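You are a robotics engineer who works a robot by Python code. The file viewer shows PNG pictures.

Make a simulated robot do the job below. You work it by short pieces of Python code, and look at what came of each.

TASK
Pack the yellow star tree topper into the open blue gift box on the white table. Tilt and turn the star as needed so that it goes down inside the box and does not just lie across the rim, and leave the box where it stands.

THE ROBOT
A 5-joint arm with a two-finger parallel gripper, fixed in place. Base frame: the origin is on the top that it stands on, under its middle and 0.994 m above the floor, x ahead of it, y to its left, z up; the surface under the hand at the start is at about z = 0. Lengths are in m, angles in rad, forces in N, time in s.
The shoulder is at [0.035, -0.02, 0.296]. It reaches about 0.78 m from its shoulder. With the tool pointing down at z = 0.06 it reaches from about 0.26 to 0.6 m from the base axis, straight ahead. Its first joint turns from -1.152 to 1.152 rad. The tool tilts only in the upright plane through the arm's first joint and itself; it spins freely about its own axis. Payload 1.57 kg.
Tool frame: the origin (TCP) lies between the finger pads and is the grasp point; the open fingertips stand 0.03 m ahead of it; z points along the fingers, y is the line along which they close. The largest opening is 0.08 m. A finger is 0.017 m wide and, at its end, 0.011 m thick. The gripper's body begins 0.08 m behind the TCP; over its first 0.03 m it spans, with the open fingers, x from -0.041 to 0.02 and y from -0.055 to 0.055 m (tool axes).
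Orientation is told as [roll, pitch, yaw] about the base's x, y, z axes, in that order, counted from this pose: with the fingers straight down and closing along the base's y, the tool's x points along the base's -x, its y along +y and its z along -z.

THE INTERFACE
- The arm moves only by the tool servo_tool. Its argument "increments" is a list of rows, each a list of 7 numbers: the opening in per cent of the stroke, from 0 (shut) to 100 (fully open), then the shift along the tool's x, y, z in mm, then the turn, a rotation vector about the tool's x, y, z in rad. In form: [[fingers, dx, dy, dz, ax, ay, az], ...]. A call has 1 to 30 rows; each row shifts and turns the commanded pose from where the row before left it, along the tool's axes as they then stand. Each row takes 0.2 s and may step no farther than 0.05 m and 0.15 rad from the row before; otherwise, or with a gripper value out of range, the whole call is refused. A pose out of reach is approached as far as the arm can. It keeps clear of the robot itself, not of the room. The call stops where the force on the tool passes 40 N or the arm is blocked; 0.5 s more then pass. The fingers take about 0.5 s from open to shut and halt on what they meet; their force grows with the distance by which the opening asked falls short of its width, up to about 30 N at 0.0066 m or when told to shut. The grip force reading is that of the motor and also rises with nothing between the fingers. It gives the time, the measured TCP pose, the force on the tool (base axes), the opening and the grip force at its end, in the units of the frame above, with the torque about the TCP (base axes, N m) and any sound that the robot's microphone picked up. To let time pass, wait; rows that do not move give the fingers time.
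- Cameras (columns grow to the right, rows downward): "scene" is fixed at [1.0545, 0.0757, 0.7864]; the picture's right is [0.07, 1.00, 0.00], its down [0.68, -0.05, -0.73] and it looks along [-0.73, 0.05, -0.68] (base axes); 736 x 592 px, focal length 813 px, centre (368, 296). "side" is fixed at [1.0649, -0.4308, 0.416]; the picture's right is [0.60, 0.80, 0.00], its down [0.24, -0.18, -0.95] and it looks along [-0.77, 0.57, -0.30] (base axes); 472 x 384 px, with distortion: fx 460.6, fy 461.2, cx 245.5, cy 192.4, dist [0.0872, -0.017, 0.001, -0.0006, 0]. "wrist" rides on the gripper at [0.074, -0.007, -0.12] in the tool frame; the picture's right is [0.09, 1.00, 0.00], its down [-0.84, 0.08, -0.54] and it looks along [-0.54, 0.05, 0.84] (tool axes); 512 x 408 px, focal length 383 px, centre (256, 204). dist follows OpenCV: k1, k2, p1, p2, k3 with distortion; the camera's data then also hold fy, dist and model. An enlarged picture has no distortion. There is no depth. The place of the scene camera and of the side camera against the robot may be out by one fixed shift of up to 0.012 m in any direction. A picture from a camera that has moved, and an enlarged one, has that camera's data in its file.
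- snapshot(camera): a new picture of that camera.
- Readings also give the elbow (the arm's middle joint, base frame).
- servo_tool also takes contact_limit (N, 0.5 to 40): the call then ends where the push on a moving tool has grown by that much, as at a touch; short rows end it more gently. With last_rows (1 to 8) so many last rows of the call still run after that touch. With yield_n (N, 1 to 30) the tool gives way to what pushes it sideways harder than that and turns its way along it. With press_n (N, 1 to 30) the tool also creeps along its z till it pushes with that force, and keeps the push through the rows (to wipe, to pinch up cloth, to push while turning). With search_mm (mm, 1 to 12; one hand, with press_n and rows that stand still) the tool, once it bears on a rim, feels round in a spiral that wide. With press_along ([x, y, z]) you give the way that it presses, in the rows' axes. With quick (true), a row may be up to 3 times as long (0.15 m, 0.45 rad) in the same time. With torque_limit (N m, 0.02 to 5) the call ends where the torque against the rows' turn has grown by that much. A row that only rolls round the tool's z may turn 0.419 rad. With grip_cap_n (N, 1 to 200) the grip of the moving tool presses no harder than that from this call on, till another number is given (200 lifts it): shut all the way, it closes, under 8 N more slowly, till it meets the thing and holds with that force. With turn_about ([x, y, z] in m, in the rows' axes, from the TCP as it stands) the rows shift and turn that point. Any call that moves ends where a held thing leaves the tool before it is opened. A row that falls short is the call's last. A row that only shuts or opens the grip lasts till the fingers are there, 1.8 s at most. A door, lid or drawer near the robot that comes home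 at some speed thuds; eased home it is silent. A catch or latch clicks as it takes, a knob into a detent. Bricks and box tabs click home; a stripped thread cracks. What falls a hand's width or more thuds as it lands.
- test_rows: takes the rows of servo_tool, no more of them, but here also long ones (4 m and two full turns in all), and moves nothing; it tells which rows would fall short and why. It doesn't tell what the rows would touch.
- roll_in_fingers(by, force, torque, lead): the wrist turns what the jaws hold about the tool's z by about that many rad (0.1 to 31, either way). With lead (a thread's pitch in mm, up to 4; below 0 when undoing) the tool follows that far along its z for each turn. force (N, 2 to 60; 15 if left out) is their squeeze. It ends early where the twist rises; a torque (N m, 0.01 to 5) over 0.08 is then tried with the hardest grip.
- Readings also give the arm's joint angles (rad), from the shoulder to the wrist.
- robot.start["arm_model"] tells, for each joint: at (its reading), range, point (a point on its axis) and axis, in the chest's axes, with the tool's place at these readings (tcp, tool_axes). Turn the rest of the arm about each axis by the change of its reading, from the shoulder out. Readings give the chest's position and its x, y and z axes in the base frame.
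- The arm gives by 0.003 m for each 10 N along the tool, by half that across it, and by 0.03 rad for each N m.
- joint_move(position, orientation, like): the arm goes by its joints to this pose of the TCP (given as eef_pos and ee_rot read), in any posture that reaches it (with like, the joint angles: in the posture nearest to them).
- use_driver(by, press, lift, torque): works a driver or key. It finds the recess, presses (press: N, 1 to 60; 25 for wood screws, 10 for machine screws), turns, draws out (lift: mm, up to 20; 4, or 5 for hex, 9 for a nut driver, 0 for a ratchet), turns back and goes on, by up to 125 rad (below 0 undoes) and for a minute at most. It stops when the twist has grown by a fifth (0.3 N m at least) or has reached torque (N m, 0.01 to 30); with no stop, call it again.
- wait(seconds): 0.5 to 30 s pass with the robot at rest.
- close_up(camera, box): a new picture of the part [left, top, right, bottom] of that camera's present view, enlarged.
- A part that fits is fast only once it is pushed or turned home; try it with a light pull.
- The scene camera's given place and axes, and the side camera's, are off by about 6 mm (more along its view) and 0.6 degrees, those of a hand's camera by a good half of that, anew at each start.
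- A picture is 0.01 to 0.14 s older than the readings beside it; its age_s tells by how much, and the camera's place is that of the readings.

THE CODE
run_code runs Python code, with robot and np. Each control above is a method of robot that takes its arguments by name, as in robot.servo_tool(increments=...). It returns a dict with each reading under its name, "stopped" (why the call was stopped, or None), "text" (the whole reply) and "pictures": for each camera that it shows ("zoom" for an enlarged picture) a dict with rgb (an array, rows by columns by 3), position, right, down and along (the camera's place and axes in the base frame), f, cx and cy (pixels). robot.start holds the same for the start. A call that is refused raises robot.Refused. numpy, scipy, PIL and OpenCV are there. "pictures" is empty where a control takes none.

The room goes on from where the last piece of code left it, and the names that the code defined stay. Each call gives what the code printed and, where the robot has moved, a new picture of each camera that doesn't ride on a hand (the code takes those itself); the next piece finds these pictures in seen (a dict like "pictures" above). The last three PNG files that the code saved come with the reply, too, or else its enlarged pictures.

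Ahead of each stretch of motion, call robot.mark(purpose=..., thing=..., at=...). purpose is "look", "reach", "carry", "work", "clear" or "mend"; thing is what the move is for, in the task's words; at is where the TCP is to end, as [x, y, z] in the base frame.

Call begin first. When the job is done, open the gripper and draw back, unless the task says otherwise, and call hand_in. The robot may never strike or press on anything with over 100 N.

Request:
begin()

```text
The code runs in /workdir/runs/start0.
t: 0.0
eef_pos: [0.2744, -0.1558, 0.3467]
ee_rot: [0.0, 0.0, 0.0]
force: [0.4, 0.4, -0.4]
wrist_torque: [0.01, 0.02, -0.01]
gripper_width: 0.0801
grasp_force: 0.0
joint angles: [0.513, -0.201, 0.0, 1.824, 0.0, 1.518, -0.513]
elbow: [0.0083, -0.0063, 0.5516]
chest position: [0.0005, 0.0005, 0.2963]
chest axes: [[1.0, 0.0002, 0.0], [-0.0002, 1.0, 0.0], [0.0, 0.0, 1.0]]
at 0 s; pictures: scene, side
```

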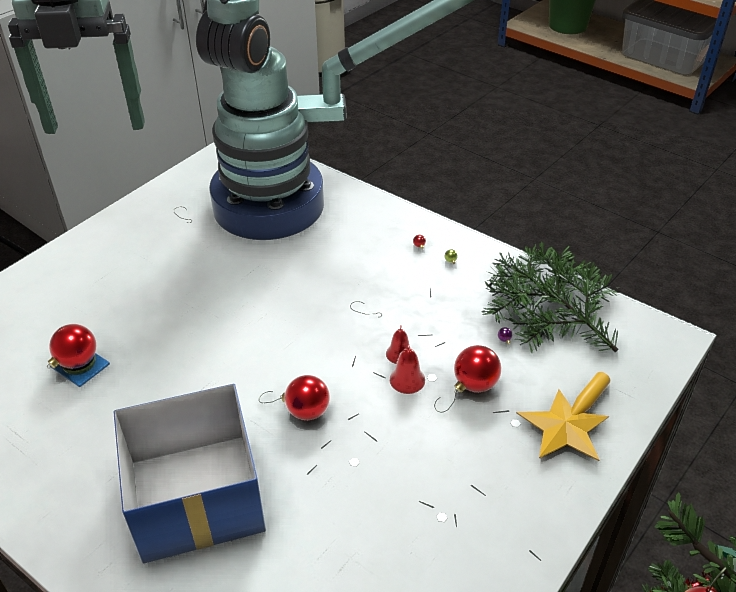

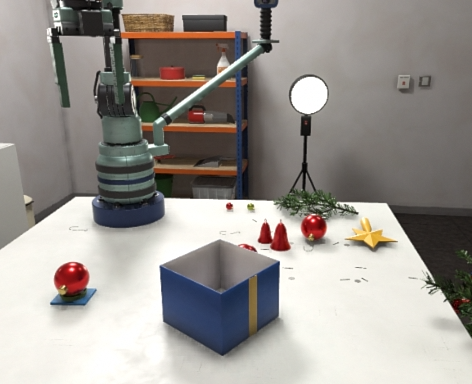

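```python
import json
from PIL import Image
print(robot.start.keys())
print(robot.start['arm_model'])
for k,p in robot.start['pictures'].items():
    print(k,{a:b for a,b in p.items() if a!='rgb'})
z1=robot.close_up(camera='scene',box=[500,355,630,475])
z2=robot.close_up(camera='scene',box=[90,370,290,575])
z3=robot.close_up(camera='side',box=[330,200,410,265])
for z in (z1,z2,z3):
    p=z['pictures']['zoom'];print({a:b for a,b in p.items() if a!='rgb'},p['rgb'].shape)
```

```text
dict_keys(['stopped', 'text', 't', 'eef_pos', 'ee_rot', 'force', 'wrist_torque', 'gripper_width', 'grasp_force', 'joint angles', 'elbow', 'chest position', 'chest axes', 'pictures', 'arm_model'])
{'at': [0.5133, -0.20071, 0.0, 1.82404, -0.00017, 1.51809, -0.51313], 'range': [[-1.11701, 1.11701], [-1.46608, 2.05949], [0.0, 0.0], [0.03491, 2.56563], [0.0, 0.0], [-1.8675, 2.16421], [-3.00197, 3.00197]], 'point': [[0.0, 0.0, -0.106], [0.0348, -0.0196, 0.0], [0.0214, -0.0121, 0.0757], [0.0105, -0.0059, 0.2572], [0.0958, -0.054, 0.2759], [0.2746, -0.1548, 0.2651], [0.2747, -0.1548, 0.2051]], 'axis': [[0.0, 0.0, -1.0], [0.491, 0.8712, 0.0], [0.0, 0.0, 0.0], [0.491, 0.8712, 0.0], [0.0, 0.0, 0.0], [0.491, 0.8712, 0.0], [0.0002, -0.0001, -1.0]], 'slides': [False, False, False, False, False, False, False], 'tcp': [0.2747, -0.1548, 0.0501], 'tool_axes': [[-1.0, 0.0001, -0.0002], [0.0001, 1.0, -0.0001], [0.0002, -0.0001, -1.0]]}
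scene {'position': array([1.0545, 0.0757, 0.7864]), 'right': array([0.074 , 0.9973, 0.    ]), 'down': array([ 0.6812, -0.0506, -0.7303]), 'along': array([-0.7283,  0.0541, -0.6831]), 'f': 813.3, 'cx': 368.0, 'cy': 296.0, 'age_s': 0.042}
wrist {'position': array([ 0.2005, -0.1611,  0.4669]), 'right': array([-9.150e-02,  9.958e-01,  3.000e-04]), 'down': array([0.8372, 0.0767, 0.5414]), 'along': array([ 0.5391,  0.0498, -0.8408]), 'f': 383.3, 'cx': 256.0, 'cy': 204.0, 'age_s': 0.029}
side {'position': array([ 1.0649, -0.4308,  0.416 ]), 'right': array([0.5968, 0.8024, 0.    ]), 'down': array([ 0.2412, -0.1794, -0.9537]), 'along': array([-0.7653,  0.5692, -0.3006]), 'f': 460.6, 'cx': 245.5, 'cy': 192.4, 'fy': 461.2, 'dist': array([ 0.0872, -0.017 ,  0.001 , -0.0006,  0.    ]), 'model': 'radial', 'age_s': 0.099}
{'position': array([1.0545, 0.0757, 0.7864]), 'right': array([0.074 , 0.9973, 0.    ]), 'down': array([ 0.6812, -0.0506, -0.7303]), 'along': array([-0.7283,  0.0541, -0.6831]), 'f': 4012.0, 'cx': -603.9, 'cy': -291.1, 'age_s': 0.042} (592, 736, 3)
{'position': array([1.0545, 0.0757, 0.7864]), 'right': array([0.074 , 0.9973, 0.    ]), 'down': array([ 0.6812, -0.0506, -0.7303]), 'along': array([-0.7283,  0.0541, -0.6831]), 'f': 2348.5, 'cx': 882.0, 'cy': -213.7, 'age_s': 0.042} (592, 736, 3)
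{'position': array([ 1.0649, -0.4308,  0.416 ]), 'right': array([0.5968, 0.8024, 0.    ]), 'down': array([ 0.2412, -0.1794, -0.9537]), 'along': array([-0.7653,  0.5692, -0.3006]), 'f': 2729.2, 'cx': -495.7, 'cy': -44.5, 'age_s': 0.099} (383, 472, 3)
at 0 s; pictures: 002_zoom.png, 003_zoom.png, 004_zoom.png
```

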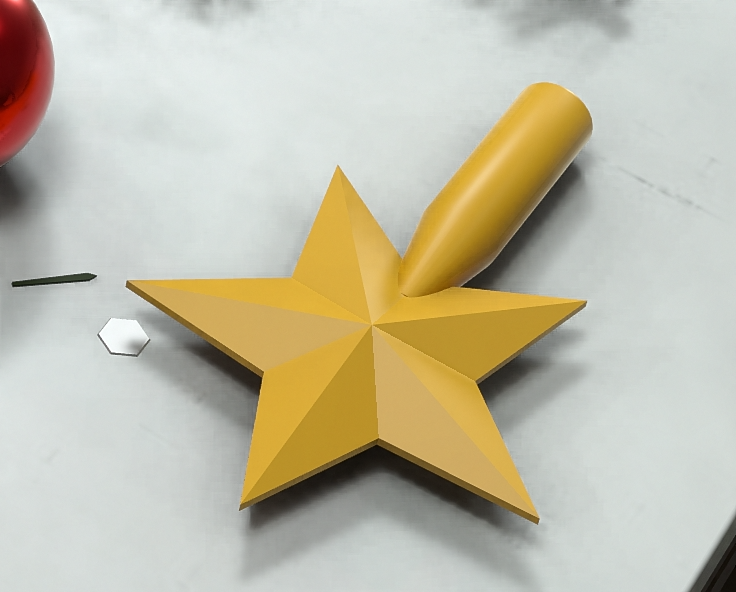

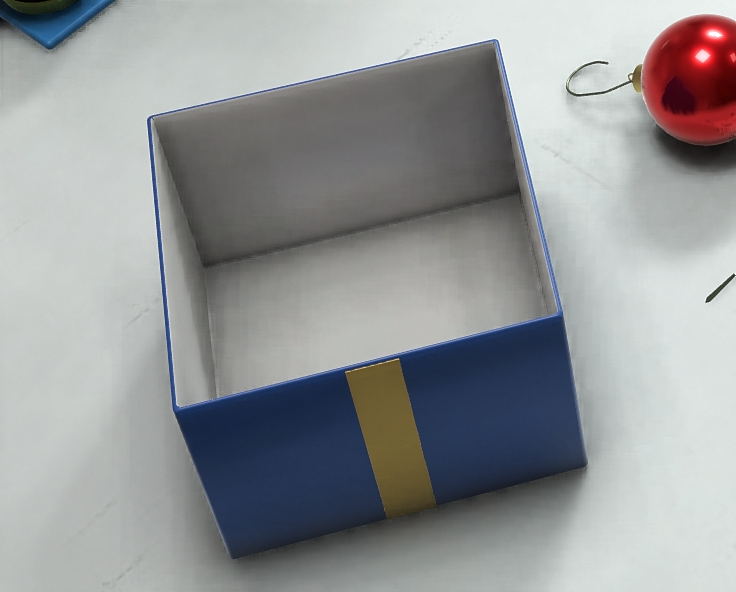

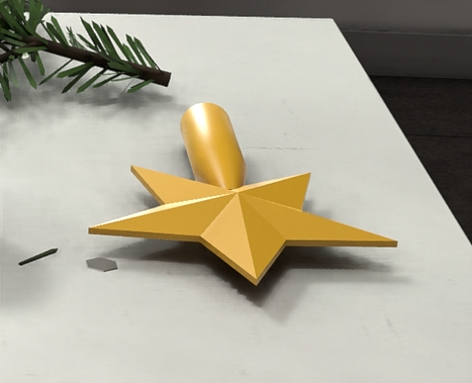

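```python
z4=robot.close_up(camera='side',box=[145,230,300,360])
w0=robot.snapshot(camera='wrist')
Image.fromarray(w0['pictures']['wrist']['rgb']).save('w0.png')
Image.fromarray(z4['pictures']['zoom']['rgb']).resize((472*2,384*2),Image.LANCZOS).save('z4.png')
Image.fromarray(z3['pictures']['zoom']['rgb']).resize((472*2,383*2),Image.LANCZOS).save('z3.png')
Z1,Z2,Z3,Z4=[z['pictures']['zoom'] for z in (z1,z2,z3,z4)]
print(Z4['rgb'].shape)
```

```text
(383, 472, 3)
at 0 s; pictures: w0.png, z4.png, z3.png
```

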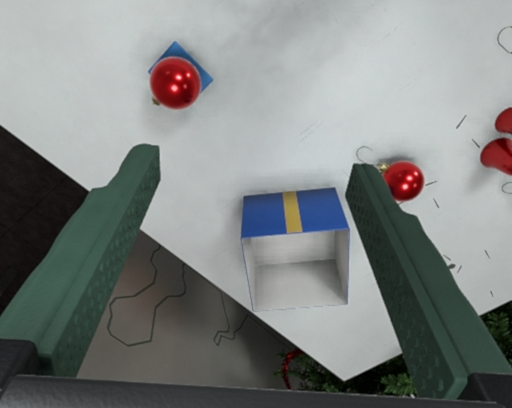

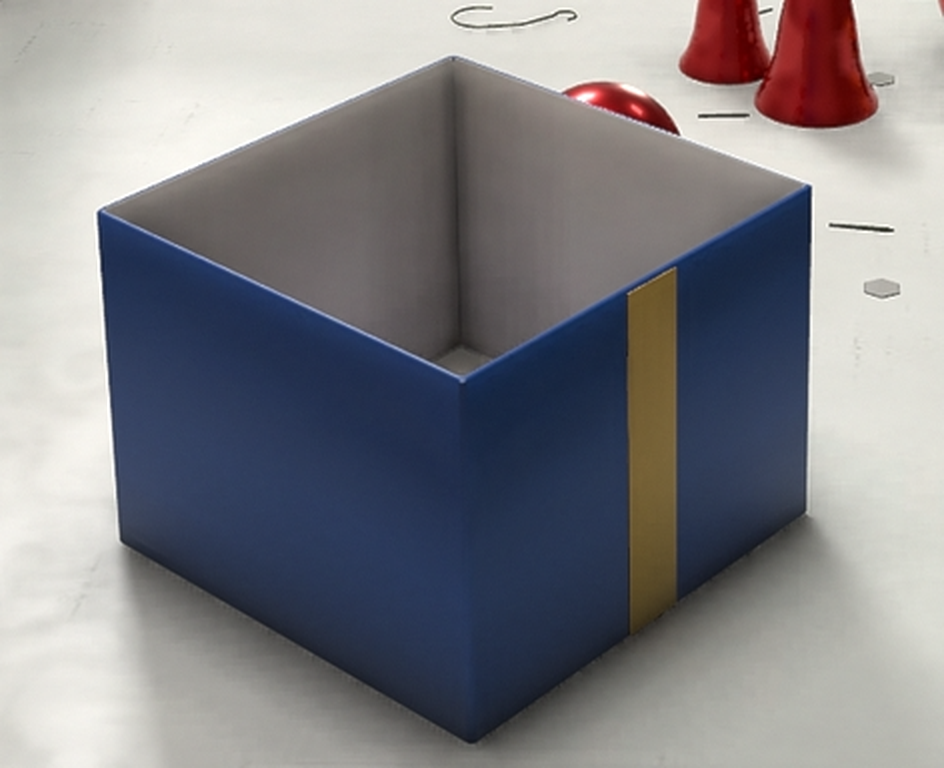

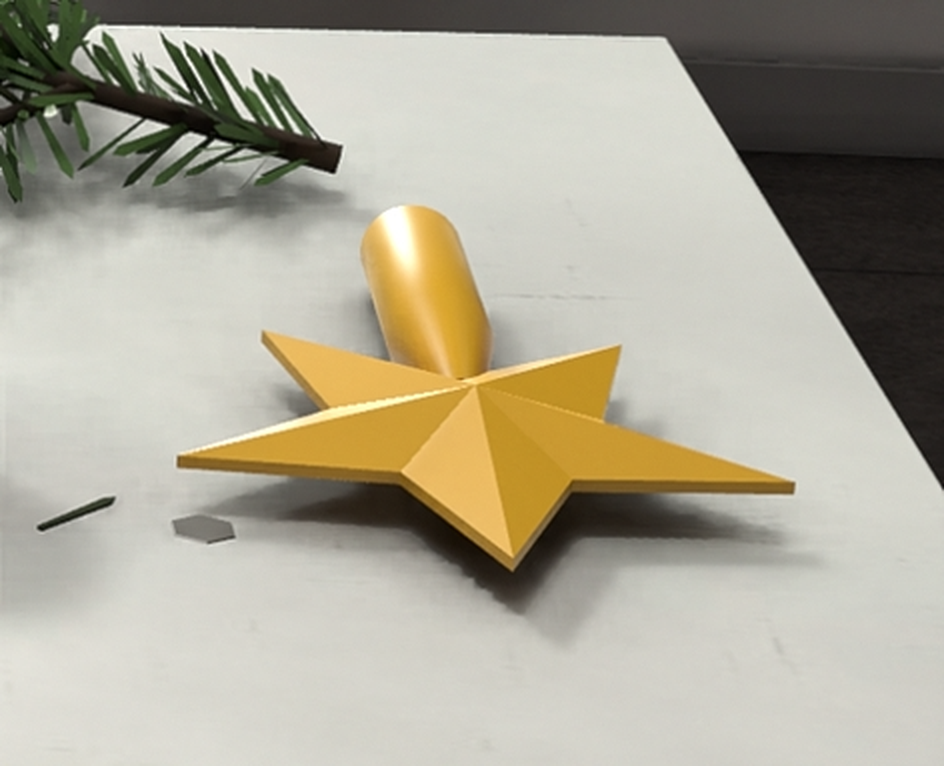

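```python
np.set_printoptions(precision=4,suppress=True,linewidth=150)
def ray(P,u,v):
    d=P['along']+P['right']*(u-P['cx'])/P['f']+P['down']*(v-P['cy'])/P.get('fy',P['f'])
    return np.array(P['position']),d/np.linalg.norm(d)
def tri(*rs):
    A=np.zeros((3,3));b=np.zeros(3)
    for o,d in rs:
        M=np.eye(3)-np.outer(d,d);A+=M;b+=M@o
    x=np.linalg.solve(A,b)
    return x,[round(float(np.linalg.norm(np.cross(x-o,d))),4) for o,d in rs]
def onz(P,u,v,z):
    o,d=ray(P,u,v);return o+d*(z-o[2])/d[2]
def proj(P,x):
    d=np.asarray(x)-P['position'];z=d@P['along']
    return np.stack([P['cx']+P['f']*(d@P['right'])/z,P['cy']+P.get('fy',P['f'])*(d@P['down'])/z],-1)
s1=dict(A=(338,165),B=(127,282),T=(240,506),C=(539,517),D=(586,301),O=(372,325))
s3=dict(A=(263,331),B=(178,457),T=(513,559),C=(795,482),D=(621,346),O=(474,385))
S={}
for k in s1:
    S[k],e=tri(ray(Z1,*s1[k]),ray(Z3,s3[k][0]/2,s3[k][1]/2));print(k,S[k],e)
b2=dict(BL=(149,118),BR=(498,40),FR=(562,314),FL=(175,410),fl=(233,558),fr=(587,465))
b4=dict(BL=(99,211),BR=(453,56),FR=(811,185),FL=(462,381),fl=(472,743),fr=(806,513))
B={}
for k in b2:
    B[k],e=tri(ray(Z2,*b2[k]),ray(Z4,b4[k][0]/2,b4[k][1]/2));print(k,B[k],e)
for a,b in [('BL','BR'),('BR','FR'),('FR','FL'),('FL','BL'),('BL','FR'),('BR','FL'),('FL','fl'),('FR','fr')]: print(a,b,np.linalg.norm(B[a]-B[b]))
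for a,b in ['AB','BT','TC','CD','DA','BC','AT','DT','AC','BD']: print(a,b,np.linalg.norm(S[a]-S[b]))
z5=robot.close_up(camera='wrist',box=[215,175,385,325]);Z5=z5['pictures']['zoom']
print({a:b for a,b in Z5.items() if a!='rgb'},Z5['rgb'].shape)
Image.fromarray(Z5['rgb']).resize((Z5['rgb'].shape[1]*2,Z5['rgb'].shape[0]*2),Image.LANCZOS).save('z5.png')
```

```text
A [0.4156 0.3594 0.016 ] [0.0016, 0.0016]
B [0.4481 0.2989 0.0159] [0.0019, 0.0019]
T [0.5151 0.3113 0.0161] [0.0021, 0.0021]
C [0.5238 0.3796 0.0165] [0.0018, 0.0018]
D [0.4626 0.4089 0.0162] [0.0017, 0.0017]
O [0.4725 0.3519 0.0252] [0.0019, 0.0019]
BL [ 0.4811 -0.156   0.1002] [0.0015, 0.0015]
BR [ 0.4514 -0.0284  0.0996] [0.0018, 0.0018]
FR [ 0.5777 -0.0008  0.0997] [0.0021, 0.0021]
FL [ 0.6064 -0.1287  0.0997] [0.002, 0.002]
fl [ 0.6068 -0.1276  0.0033] [0.0024, 0.0024]
fr [ 0.5784 -0.0004  0.0027] [0.0021, 0.0021]
BL BR 0.13096654043791375
BR FR 0.1293121886439826
FR FL 0.1310607937185936
FL BL 0.12825913759260868
BL FR 0.18279008388893853
BR FL 0.18462787034971392
FL fl 0.09640464743843562
FR fr 0.09699265058212712
A B 0.06870564500160654
B T 0.06812240079612987
T C 0.06885026157758978
C D 0.06791931238545516
D A 0.06823941789705341
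B C 0.1106741022100666
A T 0.11053161139939299
D T 0.1108229863894247
A C 0.11013397376997394
B D 0.11094302844442815
{'position': array([ 0.2005, -0.1611,  0.4669]), 'right': array([-0.0915,  0.9958,  0.0003]), 'down': array([0.8372, 0.0767, 0.5414]), 'along': array([ 0.5391,  0.0498, -0.8408]), 'f': 1042.5, 'cx': 136.3, 'cy': 78.9, 'age_s': 0.029} (408, 512, 3)
at 0 s; pictures: z5.png
```

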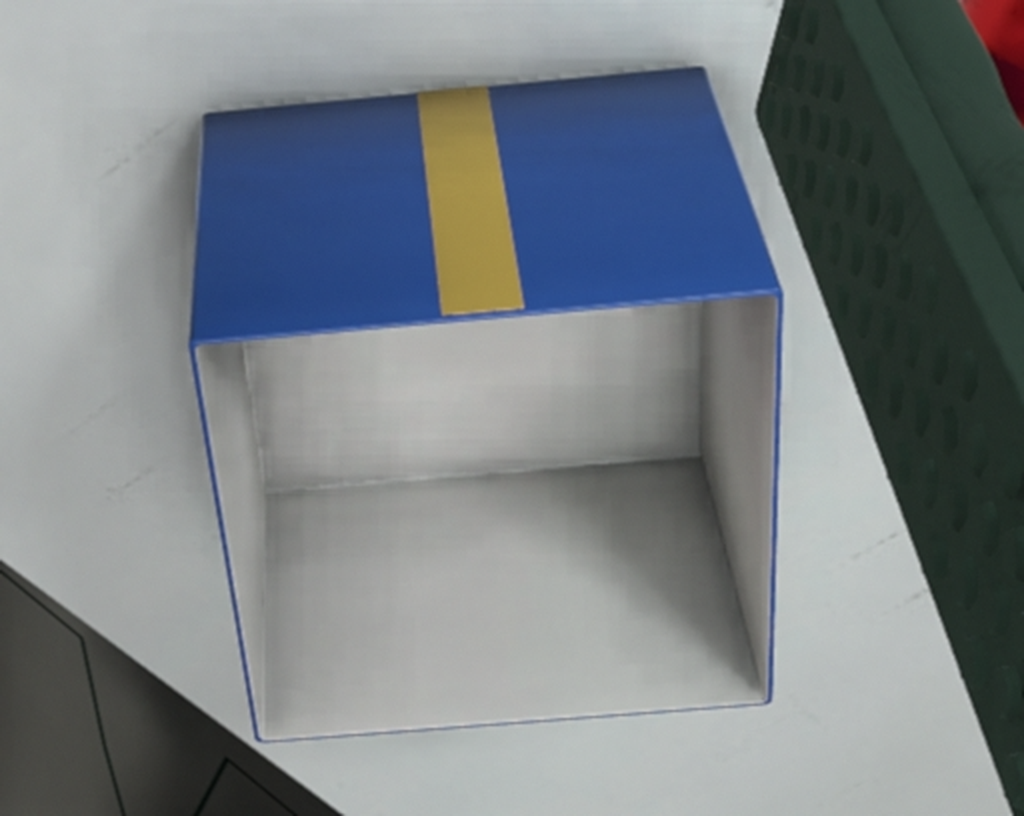

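```python
b5=dict(BL=(192,344),BR=(782,291),FR=(772,703),FL=(257,742))
for k in b5:
    r5=ray(Z5,b5[k][0]/2,b5[k][1]/2)
    print(k,tri(ray(Z2,*b2[k]),r5),tri(ray(Z4,b4[k][0]/2,b4[k][1]/2),r5),onz(Z5,b5[k][0]/2,b5[k][1]/2,0.097),onz(Z2,*b2[k],0.097))
print(onz(Z5,204/2,114/2,0),onz(Z5,705/2,67/2,0))
for k in s1: print(k,onz(Z1,*s1[k],0.0161))
for uv in [(527,88),(592,132),(426,210),(492,262),(400,265)]:
    print(uv,onz(Z1,*uv,0.015))
z6=robot.close_up(camera='scene',box=[0,0,170,140]);Z6=z6['pictures']['zoom']
z7=robot.close_up(camera='side',box=[30,0,170,120]);Z7=z7['pictures']['zoom']
z8=robot.close_up(camera='scene',box=[190,130,340,250]);Z8=z8['pictures']['zoom']
```

```text
BL (array([ 0.4846, -0.1535,  0.1026]), [0.0007, 0.0007]) (array([ 0.4829, -0.1552,  0.1028]), [0.0026, 0.0026]) [ 0.4887 -0.1526  0.097 ] [ 0.48   -0.1561  0.097 ]
BR (array([ 0.4573, -0.0269,  0.1039]), [0.0001, 0.0001]) (array([ 0.4553, -0.0298,  0.1042]), [0.0027, 0.0027]) [ 0.4622 -0.0244  0.097 ] [ 0.4512 -0.0278  0.097 ]
FR (array([ 0.583 , -0.0001,  0.1035]), [0.0007, 0.0007]) (array([ 0.5803, -0.0033,  0.1044]), [0.0021, 0.0021]) [0.5899 0.002  0.097 ] [ 0.5782 -0.0001  0.097 ]
FL (array([ 0.6102, -0.1271,  0.1023]), [0.0003, 0.0003]) (array([ 0.6078, -0.1292,  0.1031]), [0.002, 0.002]) [ 0.6162 -0.1268  0.097 ] [ 0.6067 -0.1283  0.097 ]
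[ 0.4879 -0.1526  0.    ] [ 0.4618 -0.0244  0.    ]
A [0.4176 0.3597 0.0161]
B [0.4504 0.2993 0.0161]
T [0.5175 0.3118 0.0161]
C [0.5256 0.38   0.0161]
D [0.4644 0.4092 0.0161]
O [0.4678 0.3556 0.0161]
(527, 88) [0.3949 0.4146 0.015 ]
(592, 132) [0.4107 0.4269 0.015 ]
(426, 210) [0.4326 0.3783 0.015 ]
(492, 262) [0.45   0.3902 0.015 ]
(400, 265) [0.4493 0.3674 0.015 ]
at 0 s; pictures: 008_zoom.png, 009_zoom.png, 010_zoom.png
```

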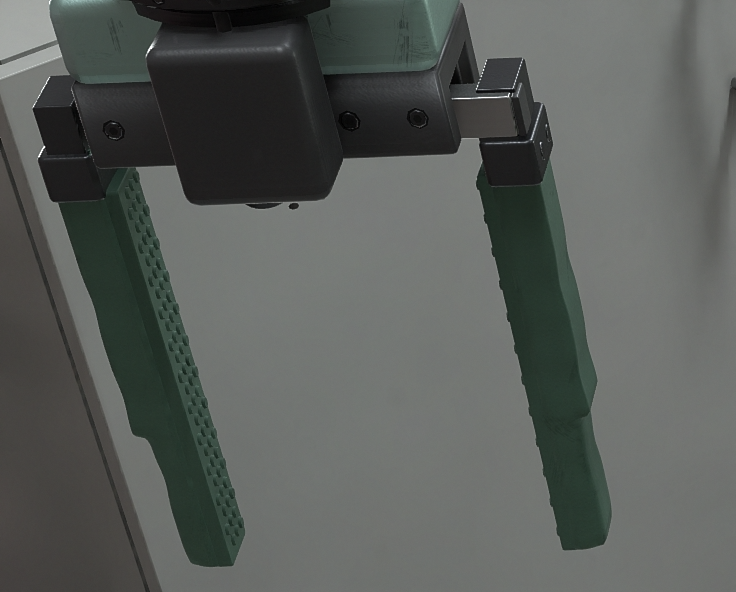

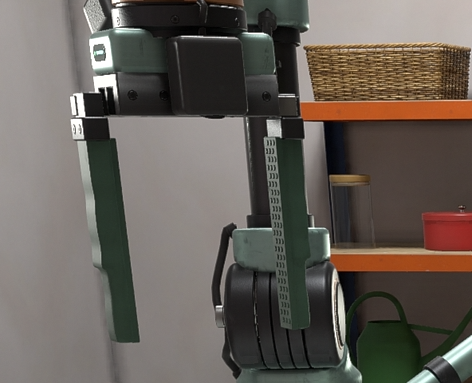

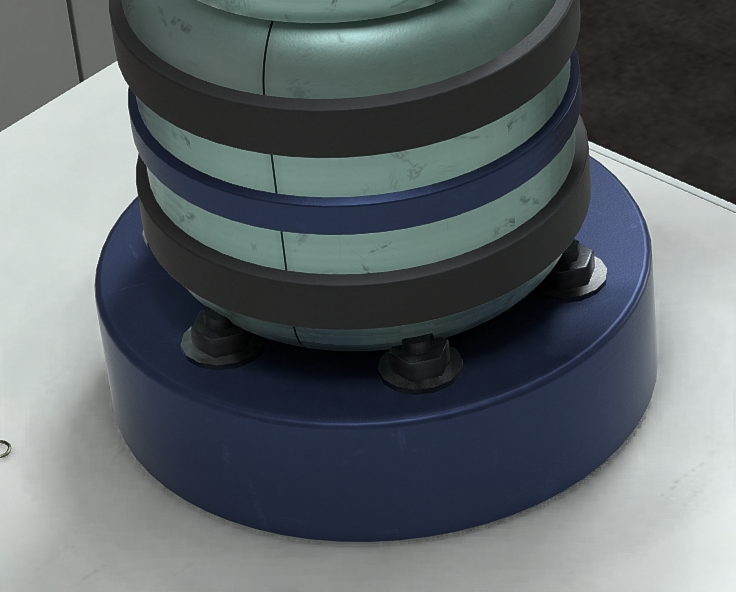

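```python
from scipy.spatial.transform import Rotation as Rot
from scipy.optimize import least_squares, minimize
def corr(P,c,Rt=None):
    # c: 6-vector; in base axes for fixed cameras, tool axes for the wrist
    t=c[:3];w=c[3:]
    if Rt is not None: t=Rt@t;w=Rt@w
    R=Rot.from_rotvec(w).as_matrix();Q=dict(P)
    Q['position']=P['position']+t
    for k in('right','down','along'):Q[k]=R@P[k]
    return Q
R0=np.diag([-1.,1,-1])
def Rof(rpy): return Rot.from_euler('xyz',rpy).as_matrix()@R0
def boxpts(b):
    cx,cy,a,lx,ly,h=b;ex=np.array([np.cos(a),np.sin(a),0]);ey=np.array([-np.sin(a),np.cos(a),0]);c=np.array([cx,cy,0])
    o={}
    for k,(i,j) in dict(BL=(-1,-1),BR=(-1,1),FR=(1,1),FL=(1,-1)).items():
        o[k.lower()]=c+i*lx/2*ex+j*ly/2*ey;o[k]=o[k.lower()]+[0,0,h]
    return o
def starpts(s):
    cx,cy,a,R,zt,zo=s;o={'O':np.array([cx,cy,zo])}
    for k,d in dict(T=0,C=72,D=144,A=216,B=288).items():
        o[k]=np.array([cx+R*np.cos(a+np.radians(d)),cy+R*np.sin(a+np.radians(d)),zt])
    return o
obs=[]
for k in s1: obs+= [('scene',Z1,None,k,s1[k],2),('side',Z3,None,k,np.array(s3[k])/2,1.5)]
for k in b2: obs+= [('scene',Z2,None,k,b2[k],1.5),('side',Z4,None,k,np.array(b4[k])/2,1)]
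b5.update(bl=(204,114),br=(705,67))
for k in b5: obs+= [('wrist',Z5,R0,k,np.array(b5[k])/2,1)]
p0=np.array(robot.start['eef_pos'])
fl_=p0+[0.007,-0.04,-0.03];fr_=p0+[0.007,0.04,-0.03]
obs+=[('scene',Z6,None,fl_,(233,565),5),('scene',Z6,None,fr_,(563,549),5),('side',Z7,None,fl_,(139,341),3),('side',Z7,None,fr_,(289,329),3)]
ci=dict(scene=0,side=6,wrist=12)
def res(x):
    pts={**boxpts(x[18:24]),**starpts(x[24:30])};r=[]
    for cam,P,Rt,k,uv,sg in obs:
        X=pts[k] if isinstance(k,str) else k
        r+=list((proj(corr(P,x[ci[cam]:ci[cam]+6],Rt),X)-uv)/sg)
    r+=list(x[0:3]/0.007)+list(x[3:6]/0.008)+list(x[6:9]/0.007)+list(x[9:12]/0.008)+list(x[12:15]/0.003)+list(x[15:18]/0.005)
    return np.array(r)
x0=np.r_[np.zeros(18),0.53,-0.077,0.21,0.13,0.13,0.097,0.474,0.352,-0.76,0.058,0.012,0.021]
sol=least_squares(res,x0,x_scale=0.01);X=sol.x
sd=np.sqrt(np.diag(np.linalg.inv(sol.jac.T@sol.jac)))
print(X.reshape(-1,6));print(sd.reshape(-1,6));print(np.round(sol.fun,1))
Q1=corr(Z1,X[0:6]);zc=X[29]/2
u=np.array([np.cos(X[26]),np.sin(X[26]),0]);v=np.array([-u[1],u[0],0]);O=np.array([X[24],X[25],zc])
for uv in [(527,88),(592,132),(426,210),(492,262),(400,265),(293,278),(263,372),(378,438),(476,379)]:
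    d=onz(Q1,*uv,zc)-O;print(uv,d@u,d@v)
```

```text
[[ 0.0009 -0.0004 -0.0066 -0.0049 -0.0001 -0.0083]
 [ 0.0055  0.0013 -0.0016 -0.0056  0.0012 -0.005 ]
 [ 0.0016 -0.0006  0.0025  0.0019  0.002  -0.0039]
 [ 0.5334 -0.0762  0.2073  0.1289  0.1299  0.0971]
 [ 0.4819  0.3509 -0.7685  0.0578  0.0127  0.0221]]
[[0.0039 0.0037 0.0032 0.0034 0.0036 0.0036]
 [0.0031 0.0031 0.0024 0.0027 0.0026 0.0037]
 [0.0019 0.0017 0.0017 0.0029 0.0031 0.0036]
 [0.0019 0.0012 0.0037 0.0006 0.0004 0.0004]
 [0.0031 0.0023 0.0048 0.0003 0.0017 0.0017]]
[-0.1 -0.2 -0.3 -0.2  0.4 -0.4  0.3 -0.2  0.2 -0.2  0.4  0.3 -0.3  0.9 -0.5  0.5  0.1 -0.2 -0.4 -0.4 -0.2  0.1  0.5 -0.1  0.3 -0.2 -0.3  0.  -0.4
  0.1  0.8  0.1 -0.2  0.2  0.3  0.1  0.4  0.1  0.2 -0.6 -0.4  0.  -0.4  0.8  0.2 -0.1 -0.3 -0.5 -0.4 -0.4 -0.1 -0.  -0.  -0.1  0.6  0.1 -0.   0.3
 -0.1 -0.   0.7 -0.1 -0.8  0.   0.1  0.2 -0.2  0.2  0.1 -0.1 -0.9 -0.6 -0.  -1.   0.8  0.2 -0.2 -0.7  0.1 -0.6  0.5 -0.2  0.8  0.4  0.4 -0.8]
(527, 88) -0.10086369773868699 -0.009819974042097682
(592, 132) -0.09786358527896663 0.009819666486808725
(426, 210) -0.04901082411883661 -0.010177264127439847
(492, 262) -0.04454136290832643 0.010296610585359323
(400, 265) -0.029585032388587767 -0.0066403646428895196
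(293, 278) -0.009629962911868732 -0.024822726293429076
(263, 372) 0.019777864882097044 -0.01594946623663582
(378, 438) 0.019599086364938977 0.014783750617501248
(476, 379) -0.010278455611975452 0.024323433314437926
at 0 s; pictures: none, as the robot has not moved
```

```python
def star_model(R=0.058,rs=0.0105,L=0.0998,hh=0.011):
    P=[];N=[]
    for k,d in dict(T=0,C=72,D=144,A=216,B=288).items():
        for s in(1,-1):P.append([R*np.cos(np.radians(d)),R*np.sin(np.radians(d)),s*0.0012]);N.append(k)
    for s in(1,-1):P.append([0,0,s*hh]);N.append('O')
    for a in np.linspace(0,2*np.pi,24,endpoint=False):P.append([-L,rs*np.cos(a),rs*np.sin(a)]);N.append('E')
    return np.array(P),N
SM,SN=star_model()
def Rz(a):return Rot.from_euler('z',a).as_matrix()
def Ry(a):return Rot.from_euler('y',a).as_matrix()
def toolR(p,tilt,spin):
    # tilt>0: fingers point outward; spin: yaw relative to the radial direction
    return Rz(np.arctan2(p[1],p[0]))@Ry(-tilt)@Rz(spin)@R0
sg=0.060
Rts=np.diag([1.,-1,-1]);pts_=np.array([sg,0,0.0215])  # star in the tool frame
bx=X[18:24].copy();wall=0.0022
def clear(W,bx=None):
    bx=globals()['bx'] if bx is None else bx
    L=(W-[bx[0],bx[1],0])@Rz(bx[2])
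    return np.array([bx[3]/2-wall-L[:,0].max(),bx[3]/2-wall+L[:,0].min(),bx[4]/2-wall-L[:,1].max(),bx[4]/2-wall+L[:,1].min()])
def world(p,R):return (SM@Rts.T+pts_)@R.T+p
def fit(tilt,spin,zlow=0.003):
    p=np.array([0.55,-0.09,0.08])
    for i in range(8):
        R=toolR(p,tilt,spin);W=world(p,R);c=clear(W)
        p=p+Rz(bx[2])@np.array([(c[0]-c[1])/2,(c[2]-c[3])/2,zlow-W[:,2].min()])
    return p,c,W
for t in (0,10,15,20,25,28,30,35,40,45):
    best=max(np.arange(-60,10,0.5),key=lambda s:fit(np.radians(t),np.radians(s))[1].min())
    p,c,W=fit(np.radians(t),np.radians(best));R=toolR(p,np.radians(t),np.radians(best))
    print(t,best,p,c*1000,'top',round(W[:,2].max(),4),'cam',p+R@[0.074,-0.007,-0.12],'tips z',W[0:10:2,2])
```

```text
0 -24.0 [ 0.5681 -0.0988  0.0355] [-2.3186 -2.3186 -2.3146 -2.3146] top 0.025 cam [ 0.5027 -0.0633  0.1555] tips z [0.0152 0.0152 0.0152 0.0152 0.0152]
10 -23.0 [ 0.564  -0.0982  0.0446] [-1.8844 -1.8844 -1.8097 -1.8097] top 0.0401 cam [ 0.4786 -0.0605  0.1505] tips z [0.0057 0.0084 0.0202 0.0248 0.0159]
15 -22.0 [ 0.5616 -0.098   0.0532] [-1.1729 -1.1729 -1.1983 -1.1983] top 0.0522 cam [ 0.4669 -0.0599  0.1507] tips z [0.0053 0.0096 0.0272 0.0338 0.0203]
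20 -20.5 [ 0.559  -0.0978  0.0621] [-0.1907 -0.1907 -0.2807 -0.2807] top 0.0645 cam [ 0.4555 -0.06    0.1504] tips z [0.0053 0.0115 0.0348 0.043  0.0247]
25 -18.5 [ 0.5563 -0.0975  0.0709] [1.085  1.085  1.0462 1.0462] top 0.0769 cam [ 0.4446 -0.0609  0.149 ] tips z [0.0052 0.0138 0.0427 0.0518 0.0286]
28 -17.0 [ 0.5545 -0.0974  0.076 ] [2.0092 2.0092 2.1009 2.1009] top 0.0842 cam [ 0.4383 -0.0618  0.1478] tips z [0.0051 0.0155 0.0475 0.0569 0.0307]
30 -16.0 [ 0.5533 -0.0972  0.0794] [2.7015 2.7015 2.8637 2.8637] top 0.089 cam [ 0.4343 -0.0624  0.1468] tips z [0.0051 0.0167 0.0508 0.0602 0.0319]
35 -14.0 [ 0.5503 -0.0969  0.0873] [4.8003 4.8003 4.7027 4.7027] top 0.1005 cam [ 0.4251 -0.0636  0.1434] tips z [0.005  0.0196 0.0586 0.0681 0.0349]
40 -11.0 [ 0.5471 -0.0965  0.0948] [7.1218 7.1218 7.4042 7.4042] top 0.1116 cam [ 0.4166 -0.0661  0.1392] tips z [0.0048 0.0234 0.0669 0.0752 0.0369]
45 -8.5 [ 0.5439 -0.0959  0.1016] [ 9.8781  9.8781 10.1284 10.1284] top 0.1217 cam [ 0.4094 -0.0681  0.1339] tips z [0.0047 0.027  0.0745 0.0816 0.0385]
at 0 s; pictures: none, as the robot has not moved
```

```python
def rows_for(poses,p,R):
    rows=[]
    for g,q,Rq in poses:
        rows.append([float(g)]+list(map(float,R.T@(q-p)*1000))+list(map(float,Rot.from_matrix(R.T@Rq).as_rotvec())));p,R=q,Rq
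    return rows
def ease(n,a=0.25):
    t=(np.arange(n)+0.5)/n;w=np.minimum(1,np.minimum(t,1-t)/a);w=np.sin(w*np.pi/2);return np.cumsum(w)/w.sum()
def chk(rows):
    r=np.array(rows);print(len(r),'rows; max step',np.linalg.norm(r[:,1:4],axis=1).max(),np.linalg.norm(r[:,4:],axis=1).max())
G=O-u*sg;yawg=X[26]+np.pi
pg=np.array([G[0],G[1],0.095]);print(pg,yawg)
poses=[]
for s in ease(22):
    q=p0+(pg-p0)*s;q[2]=p0[2]+(pg[2]-p0[2])*s**1.6
    poses.append((100-45*s,q,Rz(yawg*s)@R0))
rows=rows_for(poses,p0,R0);chk(rows)
t=robot.test_rows(increments=rows+[[55,0,0,62,0,0,0]]);print(t['text'])
```

```text
[0.4388 0.3926 0.095 ] 2.373136759194121
22 rows; max step 37.327985244042004 0.13164584521022538
every row is in reach
at 0 s; pictures: scene, side
```

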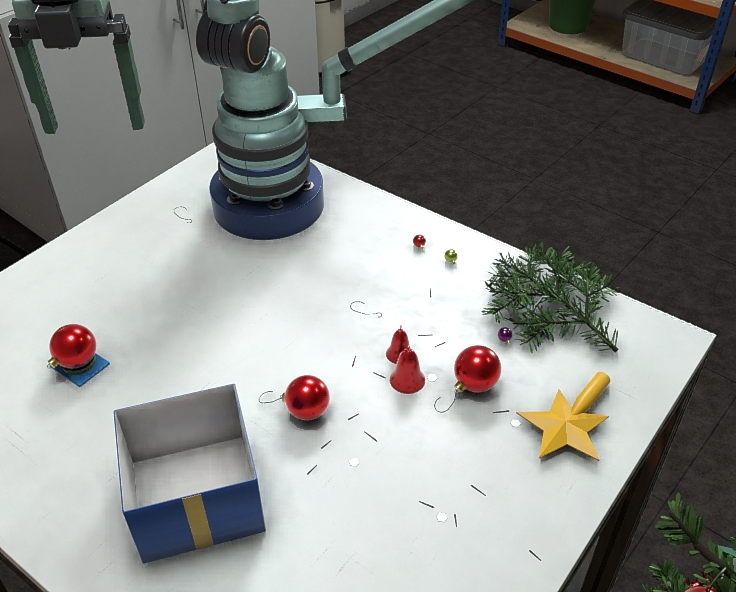

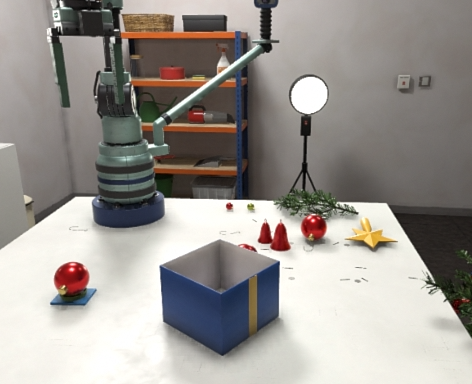

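```python
robot.mark(purpose='reach',thing='yellow star tree topper',at=[float(pg[0]),float(pg[1]),0.033])
r1=robot.servo_tool(increments=rows);print(r1['text']);print(r1['eef_pos'],r1['ee_rot'])
def save(P,n,k=2):
    im=Image.fromarray(P['rgb']);im.resize((im.width*k,im.height*k),Image.LANCZOS).save(n)
W1=robot.snapshot(camera='wrist')['pictures']['wrist'];save(W1,'w1.png')
A1=robot.close_up(camera='scene',box=[490,300,690,470])['pictures']['zoom'];save(A1,'a1.png',1)
B1=robot.close_up(camera='side',box=[310,160,430,260])['pictures']['zoom'];save(B1,'b1.png')
```

```text
t: 4.9
eef_pos: [0.4393, 0.3926, 0.0941]
ee_rot: [0.002, 0.002, 2.371]
force: [0.3, -0.4, 0.0]
wrist_torque: [-0.01, -0.03, 0.02]
gripper_width: 0.045
grasp_force: 0.2
joint angles: [-0.731, 1.229, 0.0, 0.588, 0.0, 1.326, -1.641]
elbow: [0.2175, 0.1945, 0.3612]
joints allow a turn about the tool's z of: [4.538, -1.222]
chest position: [0.0005, 0.0005, 0.2963]
chest axes: [[1.0, 0.0, 0.0], [0.0, 1.0, 0.0], [0.0, 0.0, 1.0]]
[0.4393, 0.3926, 0.0941] [0.002, 0.002, 2.371]
at 5 s; pictures: scene, side, w1.png, a1.png, b1.png
```

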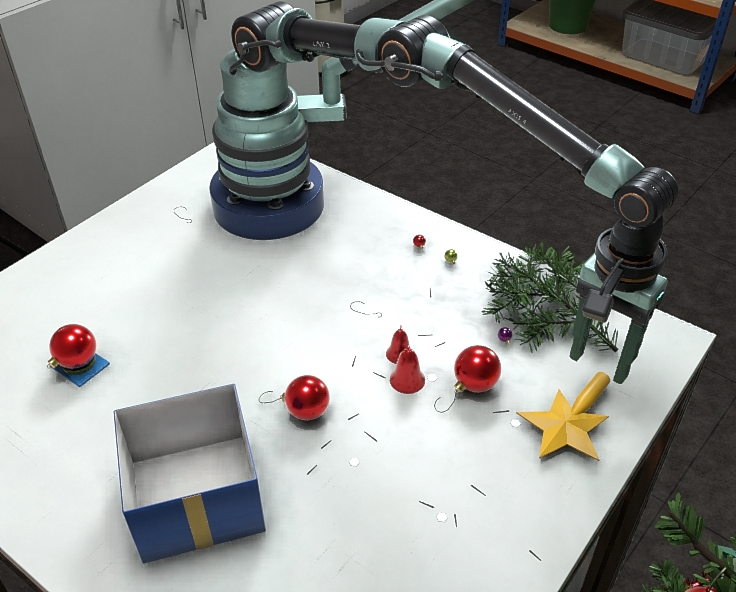

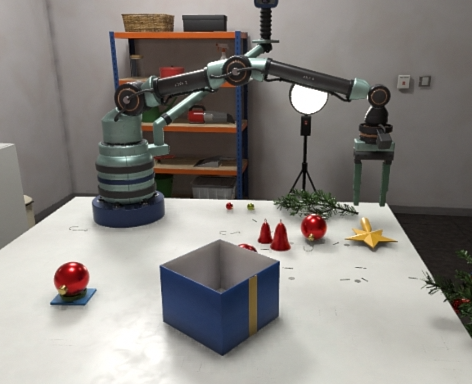

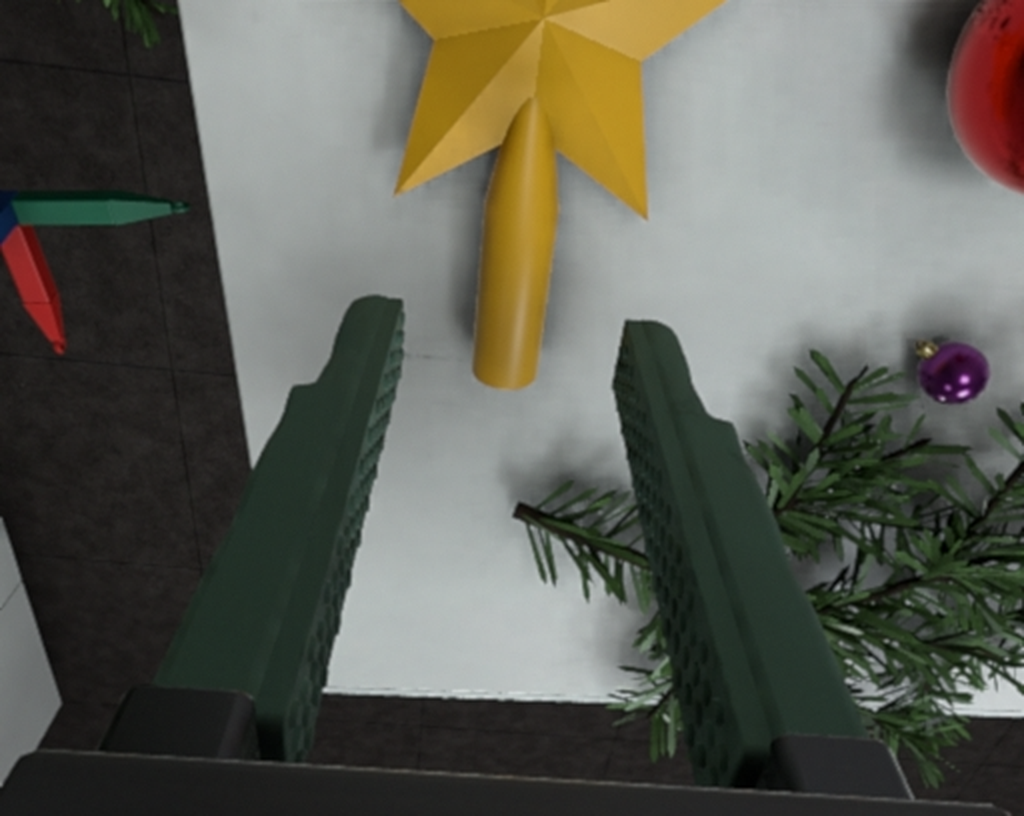

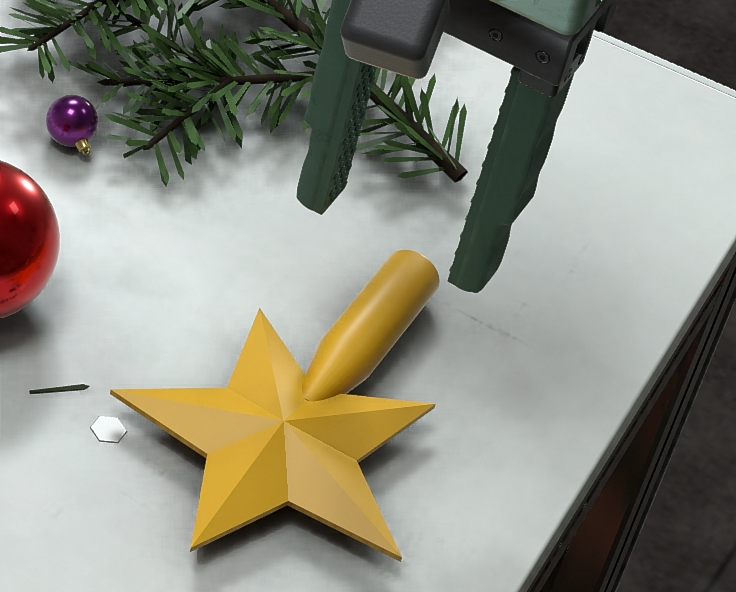

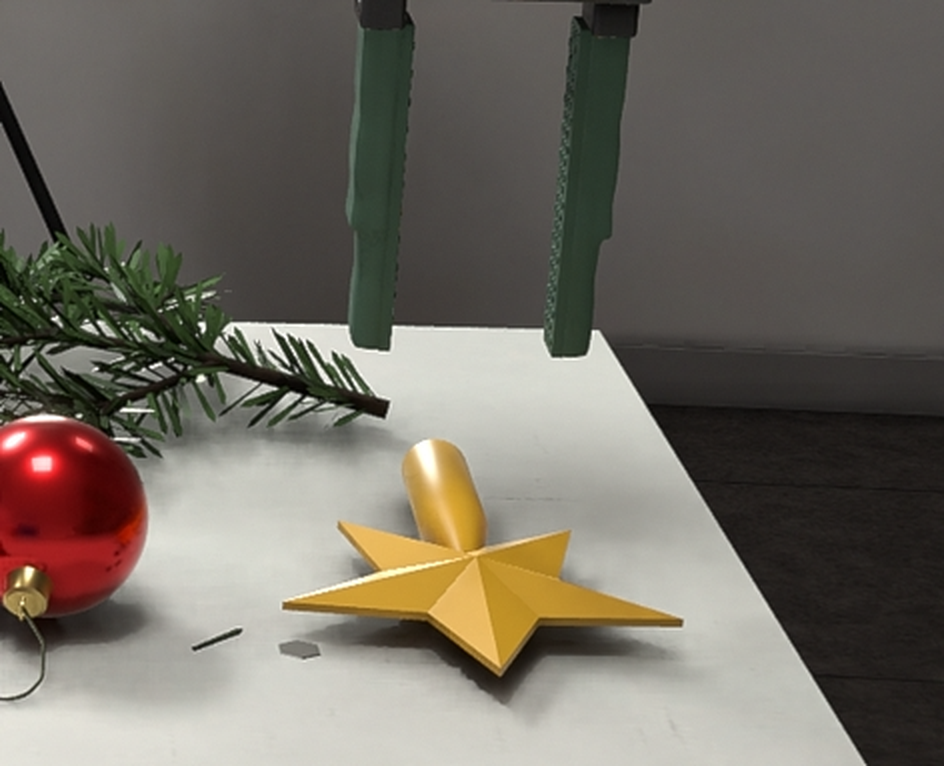

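```python
p1=np.array(r1['eef_pos']);R1=Rof(r1['ee_rot'])
for k,uv in dict(D=(395,194),A=(648,220),O=(544,20)).items():obs.append(('wrist',W1,R1,k,np.array(uv)/2,0.8))
fm=p1+R1@[0.007,-0.0228,0.03];fp=p1+R1@[0.007,0.0228,0.03]
obs+=[('wrist',W1,R1,fm,(201,149.5),2),('wrist',W1,R1,fp,(313,160),2),('scene',A1,None,fp,(322,214),3),('scene',A1,None,fm,(449,282),3),('side',B1,None,fp,(195,175),2),('side',B1,None,fm,(276.5,178.5),2)]
sol=least_squares(res,X,x_scale=0.01);X=sol.x
sd=np.sqrt(np.diag(np.linalg.inv(sol.jac.T@sol.jac)))
print(X.reshape(-1,6));print(sd.reshape(-1,6));print(np.round(sol.fun,1))
zc=X[29]/2
u=np.array([np.cos(X[26]),np.sin(X[26]),0]);v=np.array([-u[1],u[0],0]);O=np.array([X[24],X[25],zc])
QW=corr(W1,X[12:18],R1)
for uv in [(474,368),(537,375),(485,205),(558,212)]:
    d=onz(QW,uv[0]/2,uv[1]/2,zc)-O;print(uv,d@u,d@v)
print(O-u*sg)
C1=robot.close_up(camera='scene',box=[555,220,695,340])['pictures']['zoom'];save(C1,'c1.png',1)
D1=robot.close_up(camera='side',box=[335,105,415,175])['pictures']['zoom'];save(D1,'d1.png')
```

```text
[[-0.001  -0.0019 -0.0073 -0.0046 -0.0002 -0.0096]
 [ 0.0033  0.002  -0.0012 -0.0082  0.0012 -0.0049]
 [ 0.0043 -0.0014  0.0033  0.001  -0.0001 -0.0038]
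 [ 0.5317 -0.0767  0.2064  0.1291  0.1298  0.0969]
 [ 0.4795  0.3508 -0.7699  0.0577  0.0109  0.0204]]
[[0.0026 0.0035 0.0024 0.0024 0.0035 0.0028]
 [0.0022 0.0018 0.0019 0.0016 0.0024 0.0025]
 [0.0007 0.0006 0.0011 0.0022 0.0023 0.0023]
 [0.0008 0.0007 0.0026 0.0004 0.0003 0.0004]
 [0.0006 0.0005 0.0036 0.0002 0.0008 0.0009]]
[-0.1 -0.  -0.2 -0.2  0.6 -0.3  0.2  0.1  0.4 -0.4  0.1  0.6 -0.5  0.7 -0.6  0.5 -0.  -0.1 -0.3 -0.4 -0.2 -0.1  0.4 -0.1  0.2 -0.5 -0.6  0.2 -0.5
 -0.1  0.6 -0.2 -0.2  0.2  0.3 -0.1  0.4  0.2 -0.  -0.2 -0.5 -0.  -0.2  0.7  0.2 -0.2  0.1 -1.  -0.1 -0.3 -0.1  0.2 -0.4 -0.2  0.7 -0.1  0.1  0.4
 -0.1  0.1  0.5  0.3 -0.8  0.4  0.3  0.2  0.1  0.1 -0.2  1.3 -0.4  0.   0.4 -1.2  1.1 -0.2 -1.3 -0.6  0.8  1.  -0.6 -0.2  0.8  0.  -0.5 -0.3 -0.1
 -0.3 -1.  -0.6 -0.  -1.2  0.5  0.3 -0.2 -1.   0.1 -0.6  1.4 -0.5  1.1  0.2 -0.  -0.8]
(474, 368) -0.09737779982440911 0.009343756075104497
(537, 375) -0.0980009506431319 -0.00993455431071899
(485, 205) -0.0470002181321873 0.009948043331049447
(558, 212) -0.04702289121549289 -0.009727856582050963
[0.4364 0.3926 0.0102]
at 5 s; pictures: c1.png, d1.png
```

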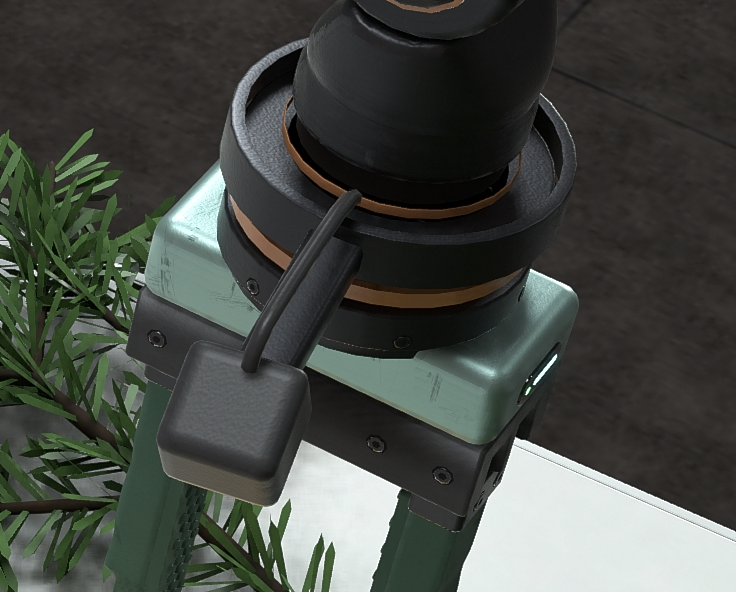

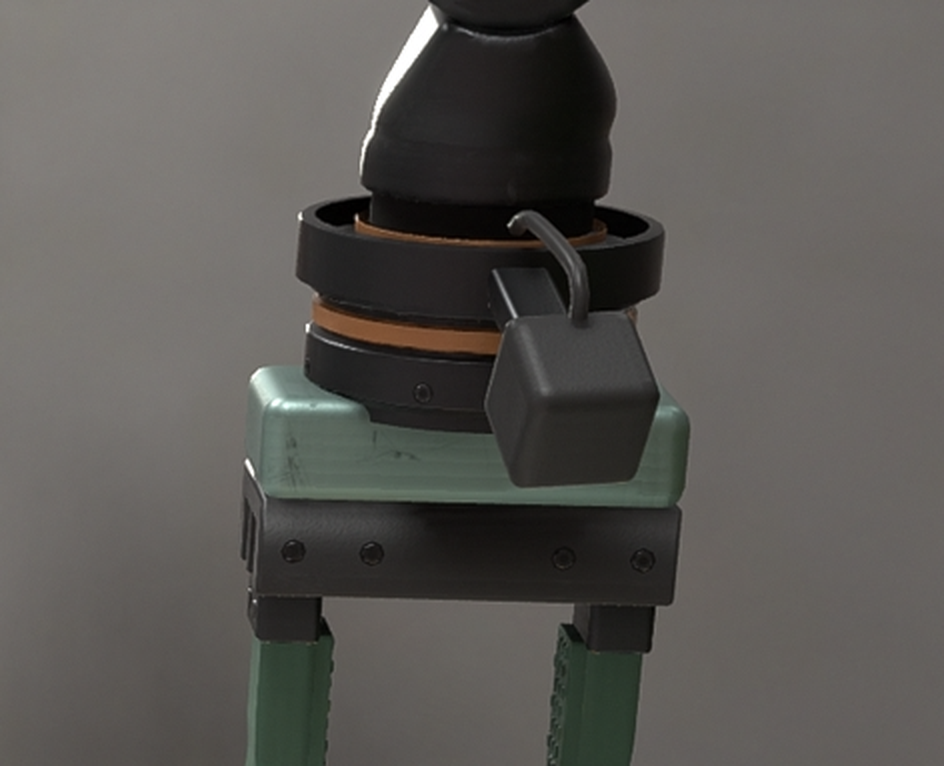

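```python
G=O-u*sg;pgr=np.array([G[0],G[1],0.033]);Rg=Rz(X[26]+np.pi)@R0
Rc=Rz(yawg)@R0
poses=[]
for s in ease(7,0.4):
    q=p1+(pgr-p1)*min(1,s*1.6);q[2]=p1[2]+(pgr[2]-p1[2])*s
    poses.append((55,q,Rg))
rows=rows_for(poses,p1,Rc);chk(rows)
robot.mark(purpose='reach',thing='yellow star tree topper',at=list(map(float,pgr)))
r2=robot.servo_tool(increments=rows);print(r2['text'])
if r2['stopped'] is None and np.linalg.norm(r2['force'])<3 and np.linalg.norm(np.array(r2['eef_pos'])-pgr)<0.0025:
    r3=robot.servo_tool(increments=[[0,0,0,0,0,0,0]],grip_cap_n=22);print(r3['text'])
W2=robot.snapshot(camera='wrist')['pictures']['wrist'];save(W2,'w2.png')
A2=robot.close_up(camera='scene',box=[500,355,630,475])['pictures']['zoom'];save(A2,'a2.png',1)
B2=robot.close_up(camera='side',box=[330,200,410,265])['pictures']['zoom'];save(B2,'b2.png')
```

```text
7 rows; max step 12.214942929384737 0.0014578536871486336
t: 6.6
eef_pos: [0.4363, 0.3934, 0.0338]
ee_rot: [0.001, 0.002, 2.369]
force: [-0.1, 0.2, 0.5]
wrist_torque: [-0.01, 0.04, -0.01]
gripper_width: 0.045
grasp_force: 0.1
joint angles: [-0.733, 1.344, 0.0, 0.579, 0.0, 1.22, -1.637]
elbow: [0.2208, 0.1972, 0.3311]
joints allow a turn about the tool's z of: [4.538, -1.222]
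chest position: [0.0005, 0.0005, 0.2963]
chest axes: [[1.0, 0.0, 0.0], [0.0, 1.0, 0.0], [0.0, 0.0, 1.0]]
t: 8.3
eef_pos: [0.4365, 0.3932, 0.0336]
ee_rot: [0.001, 0.002, 2.369]
force: [-0.3, 0.7, 0.1]
mean force: [0.01, 0.03, 0.02]
wrist_torque: [-0.01, -0.01, -0.03]
gripper_width: 0.0199
grasp_force: 18.6
joint angles: [-0.733, 1.344, 0.0, 0.581, 0.0, 1.218, -1.637]
elbow: [0.2208, 0.1972, 0.3311]
joints allow a turn about the tool's z of: [4.538, -1.222]
chest position: [0.0005, 0.0005, 0.2963]
chest axes: [[1.0, 0.0, 0.0], [0.0, 1.0, 0.0], [0.0, 0.0, 1.0]]
at 8 s; pictures: scene, side, w2.png, a2.png, b2.png
```

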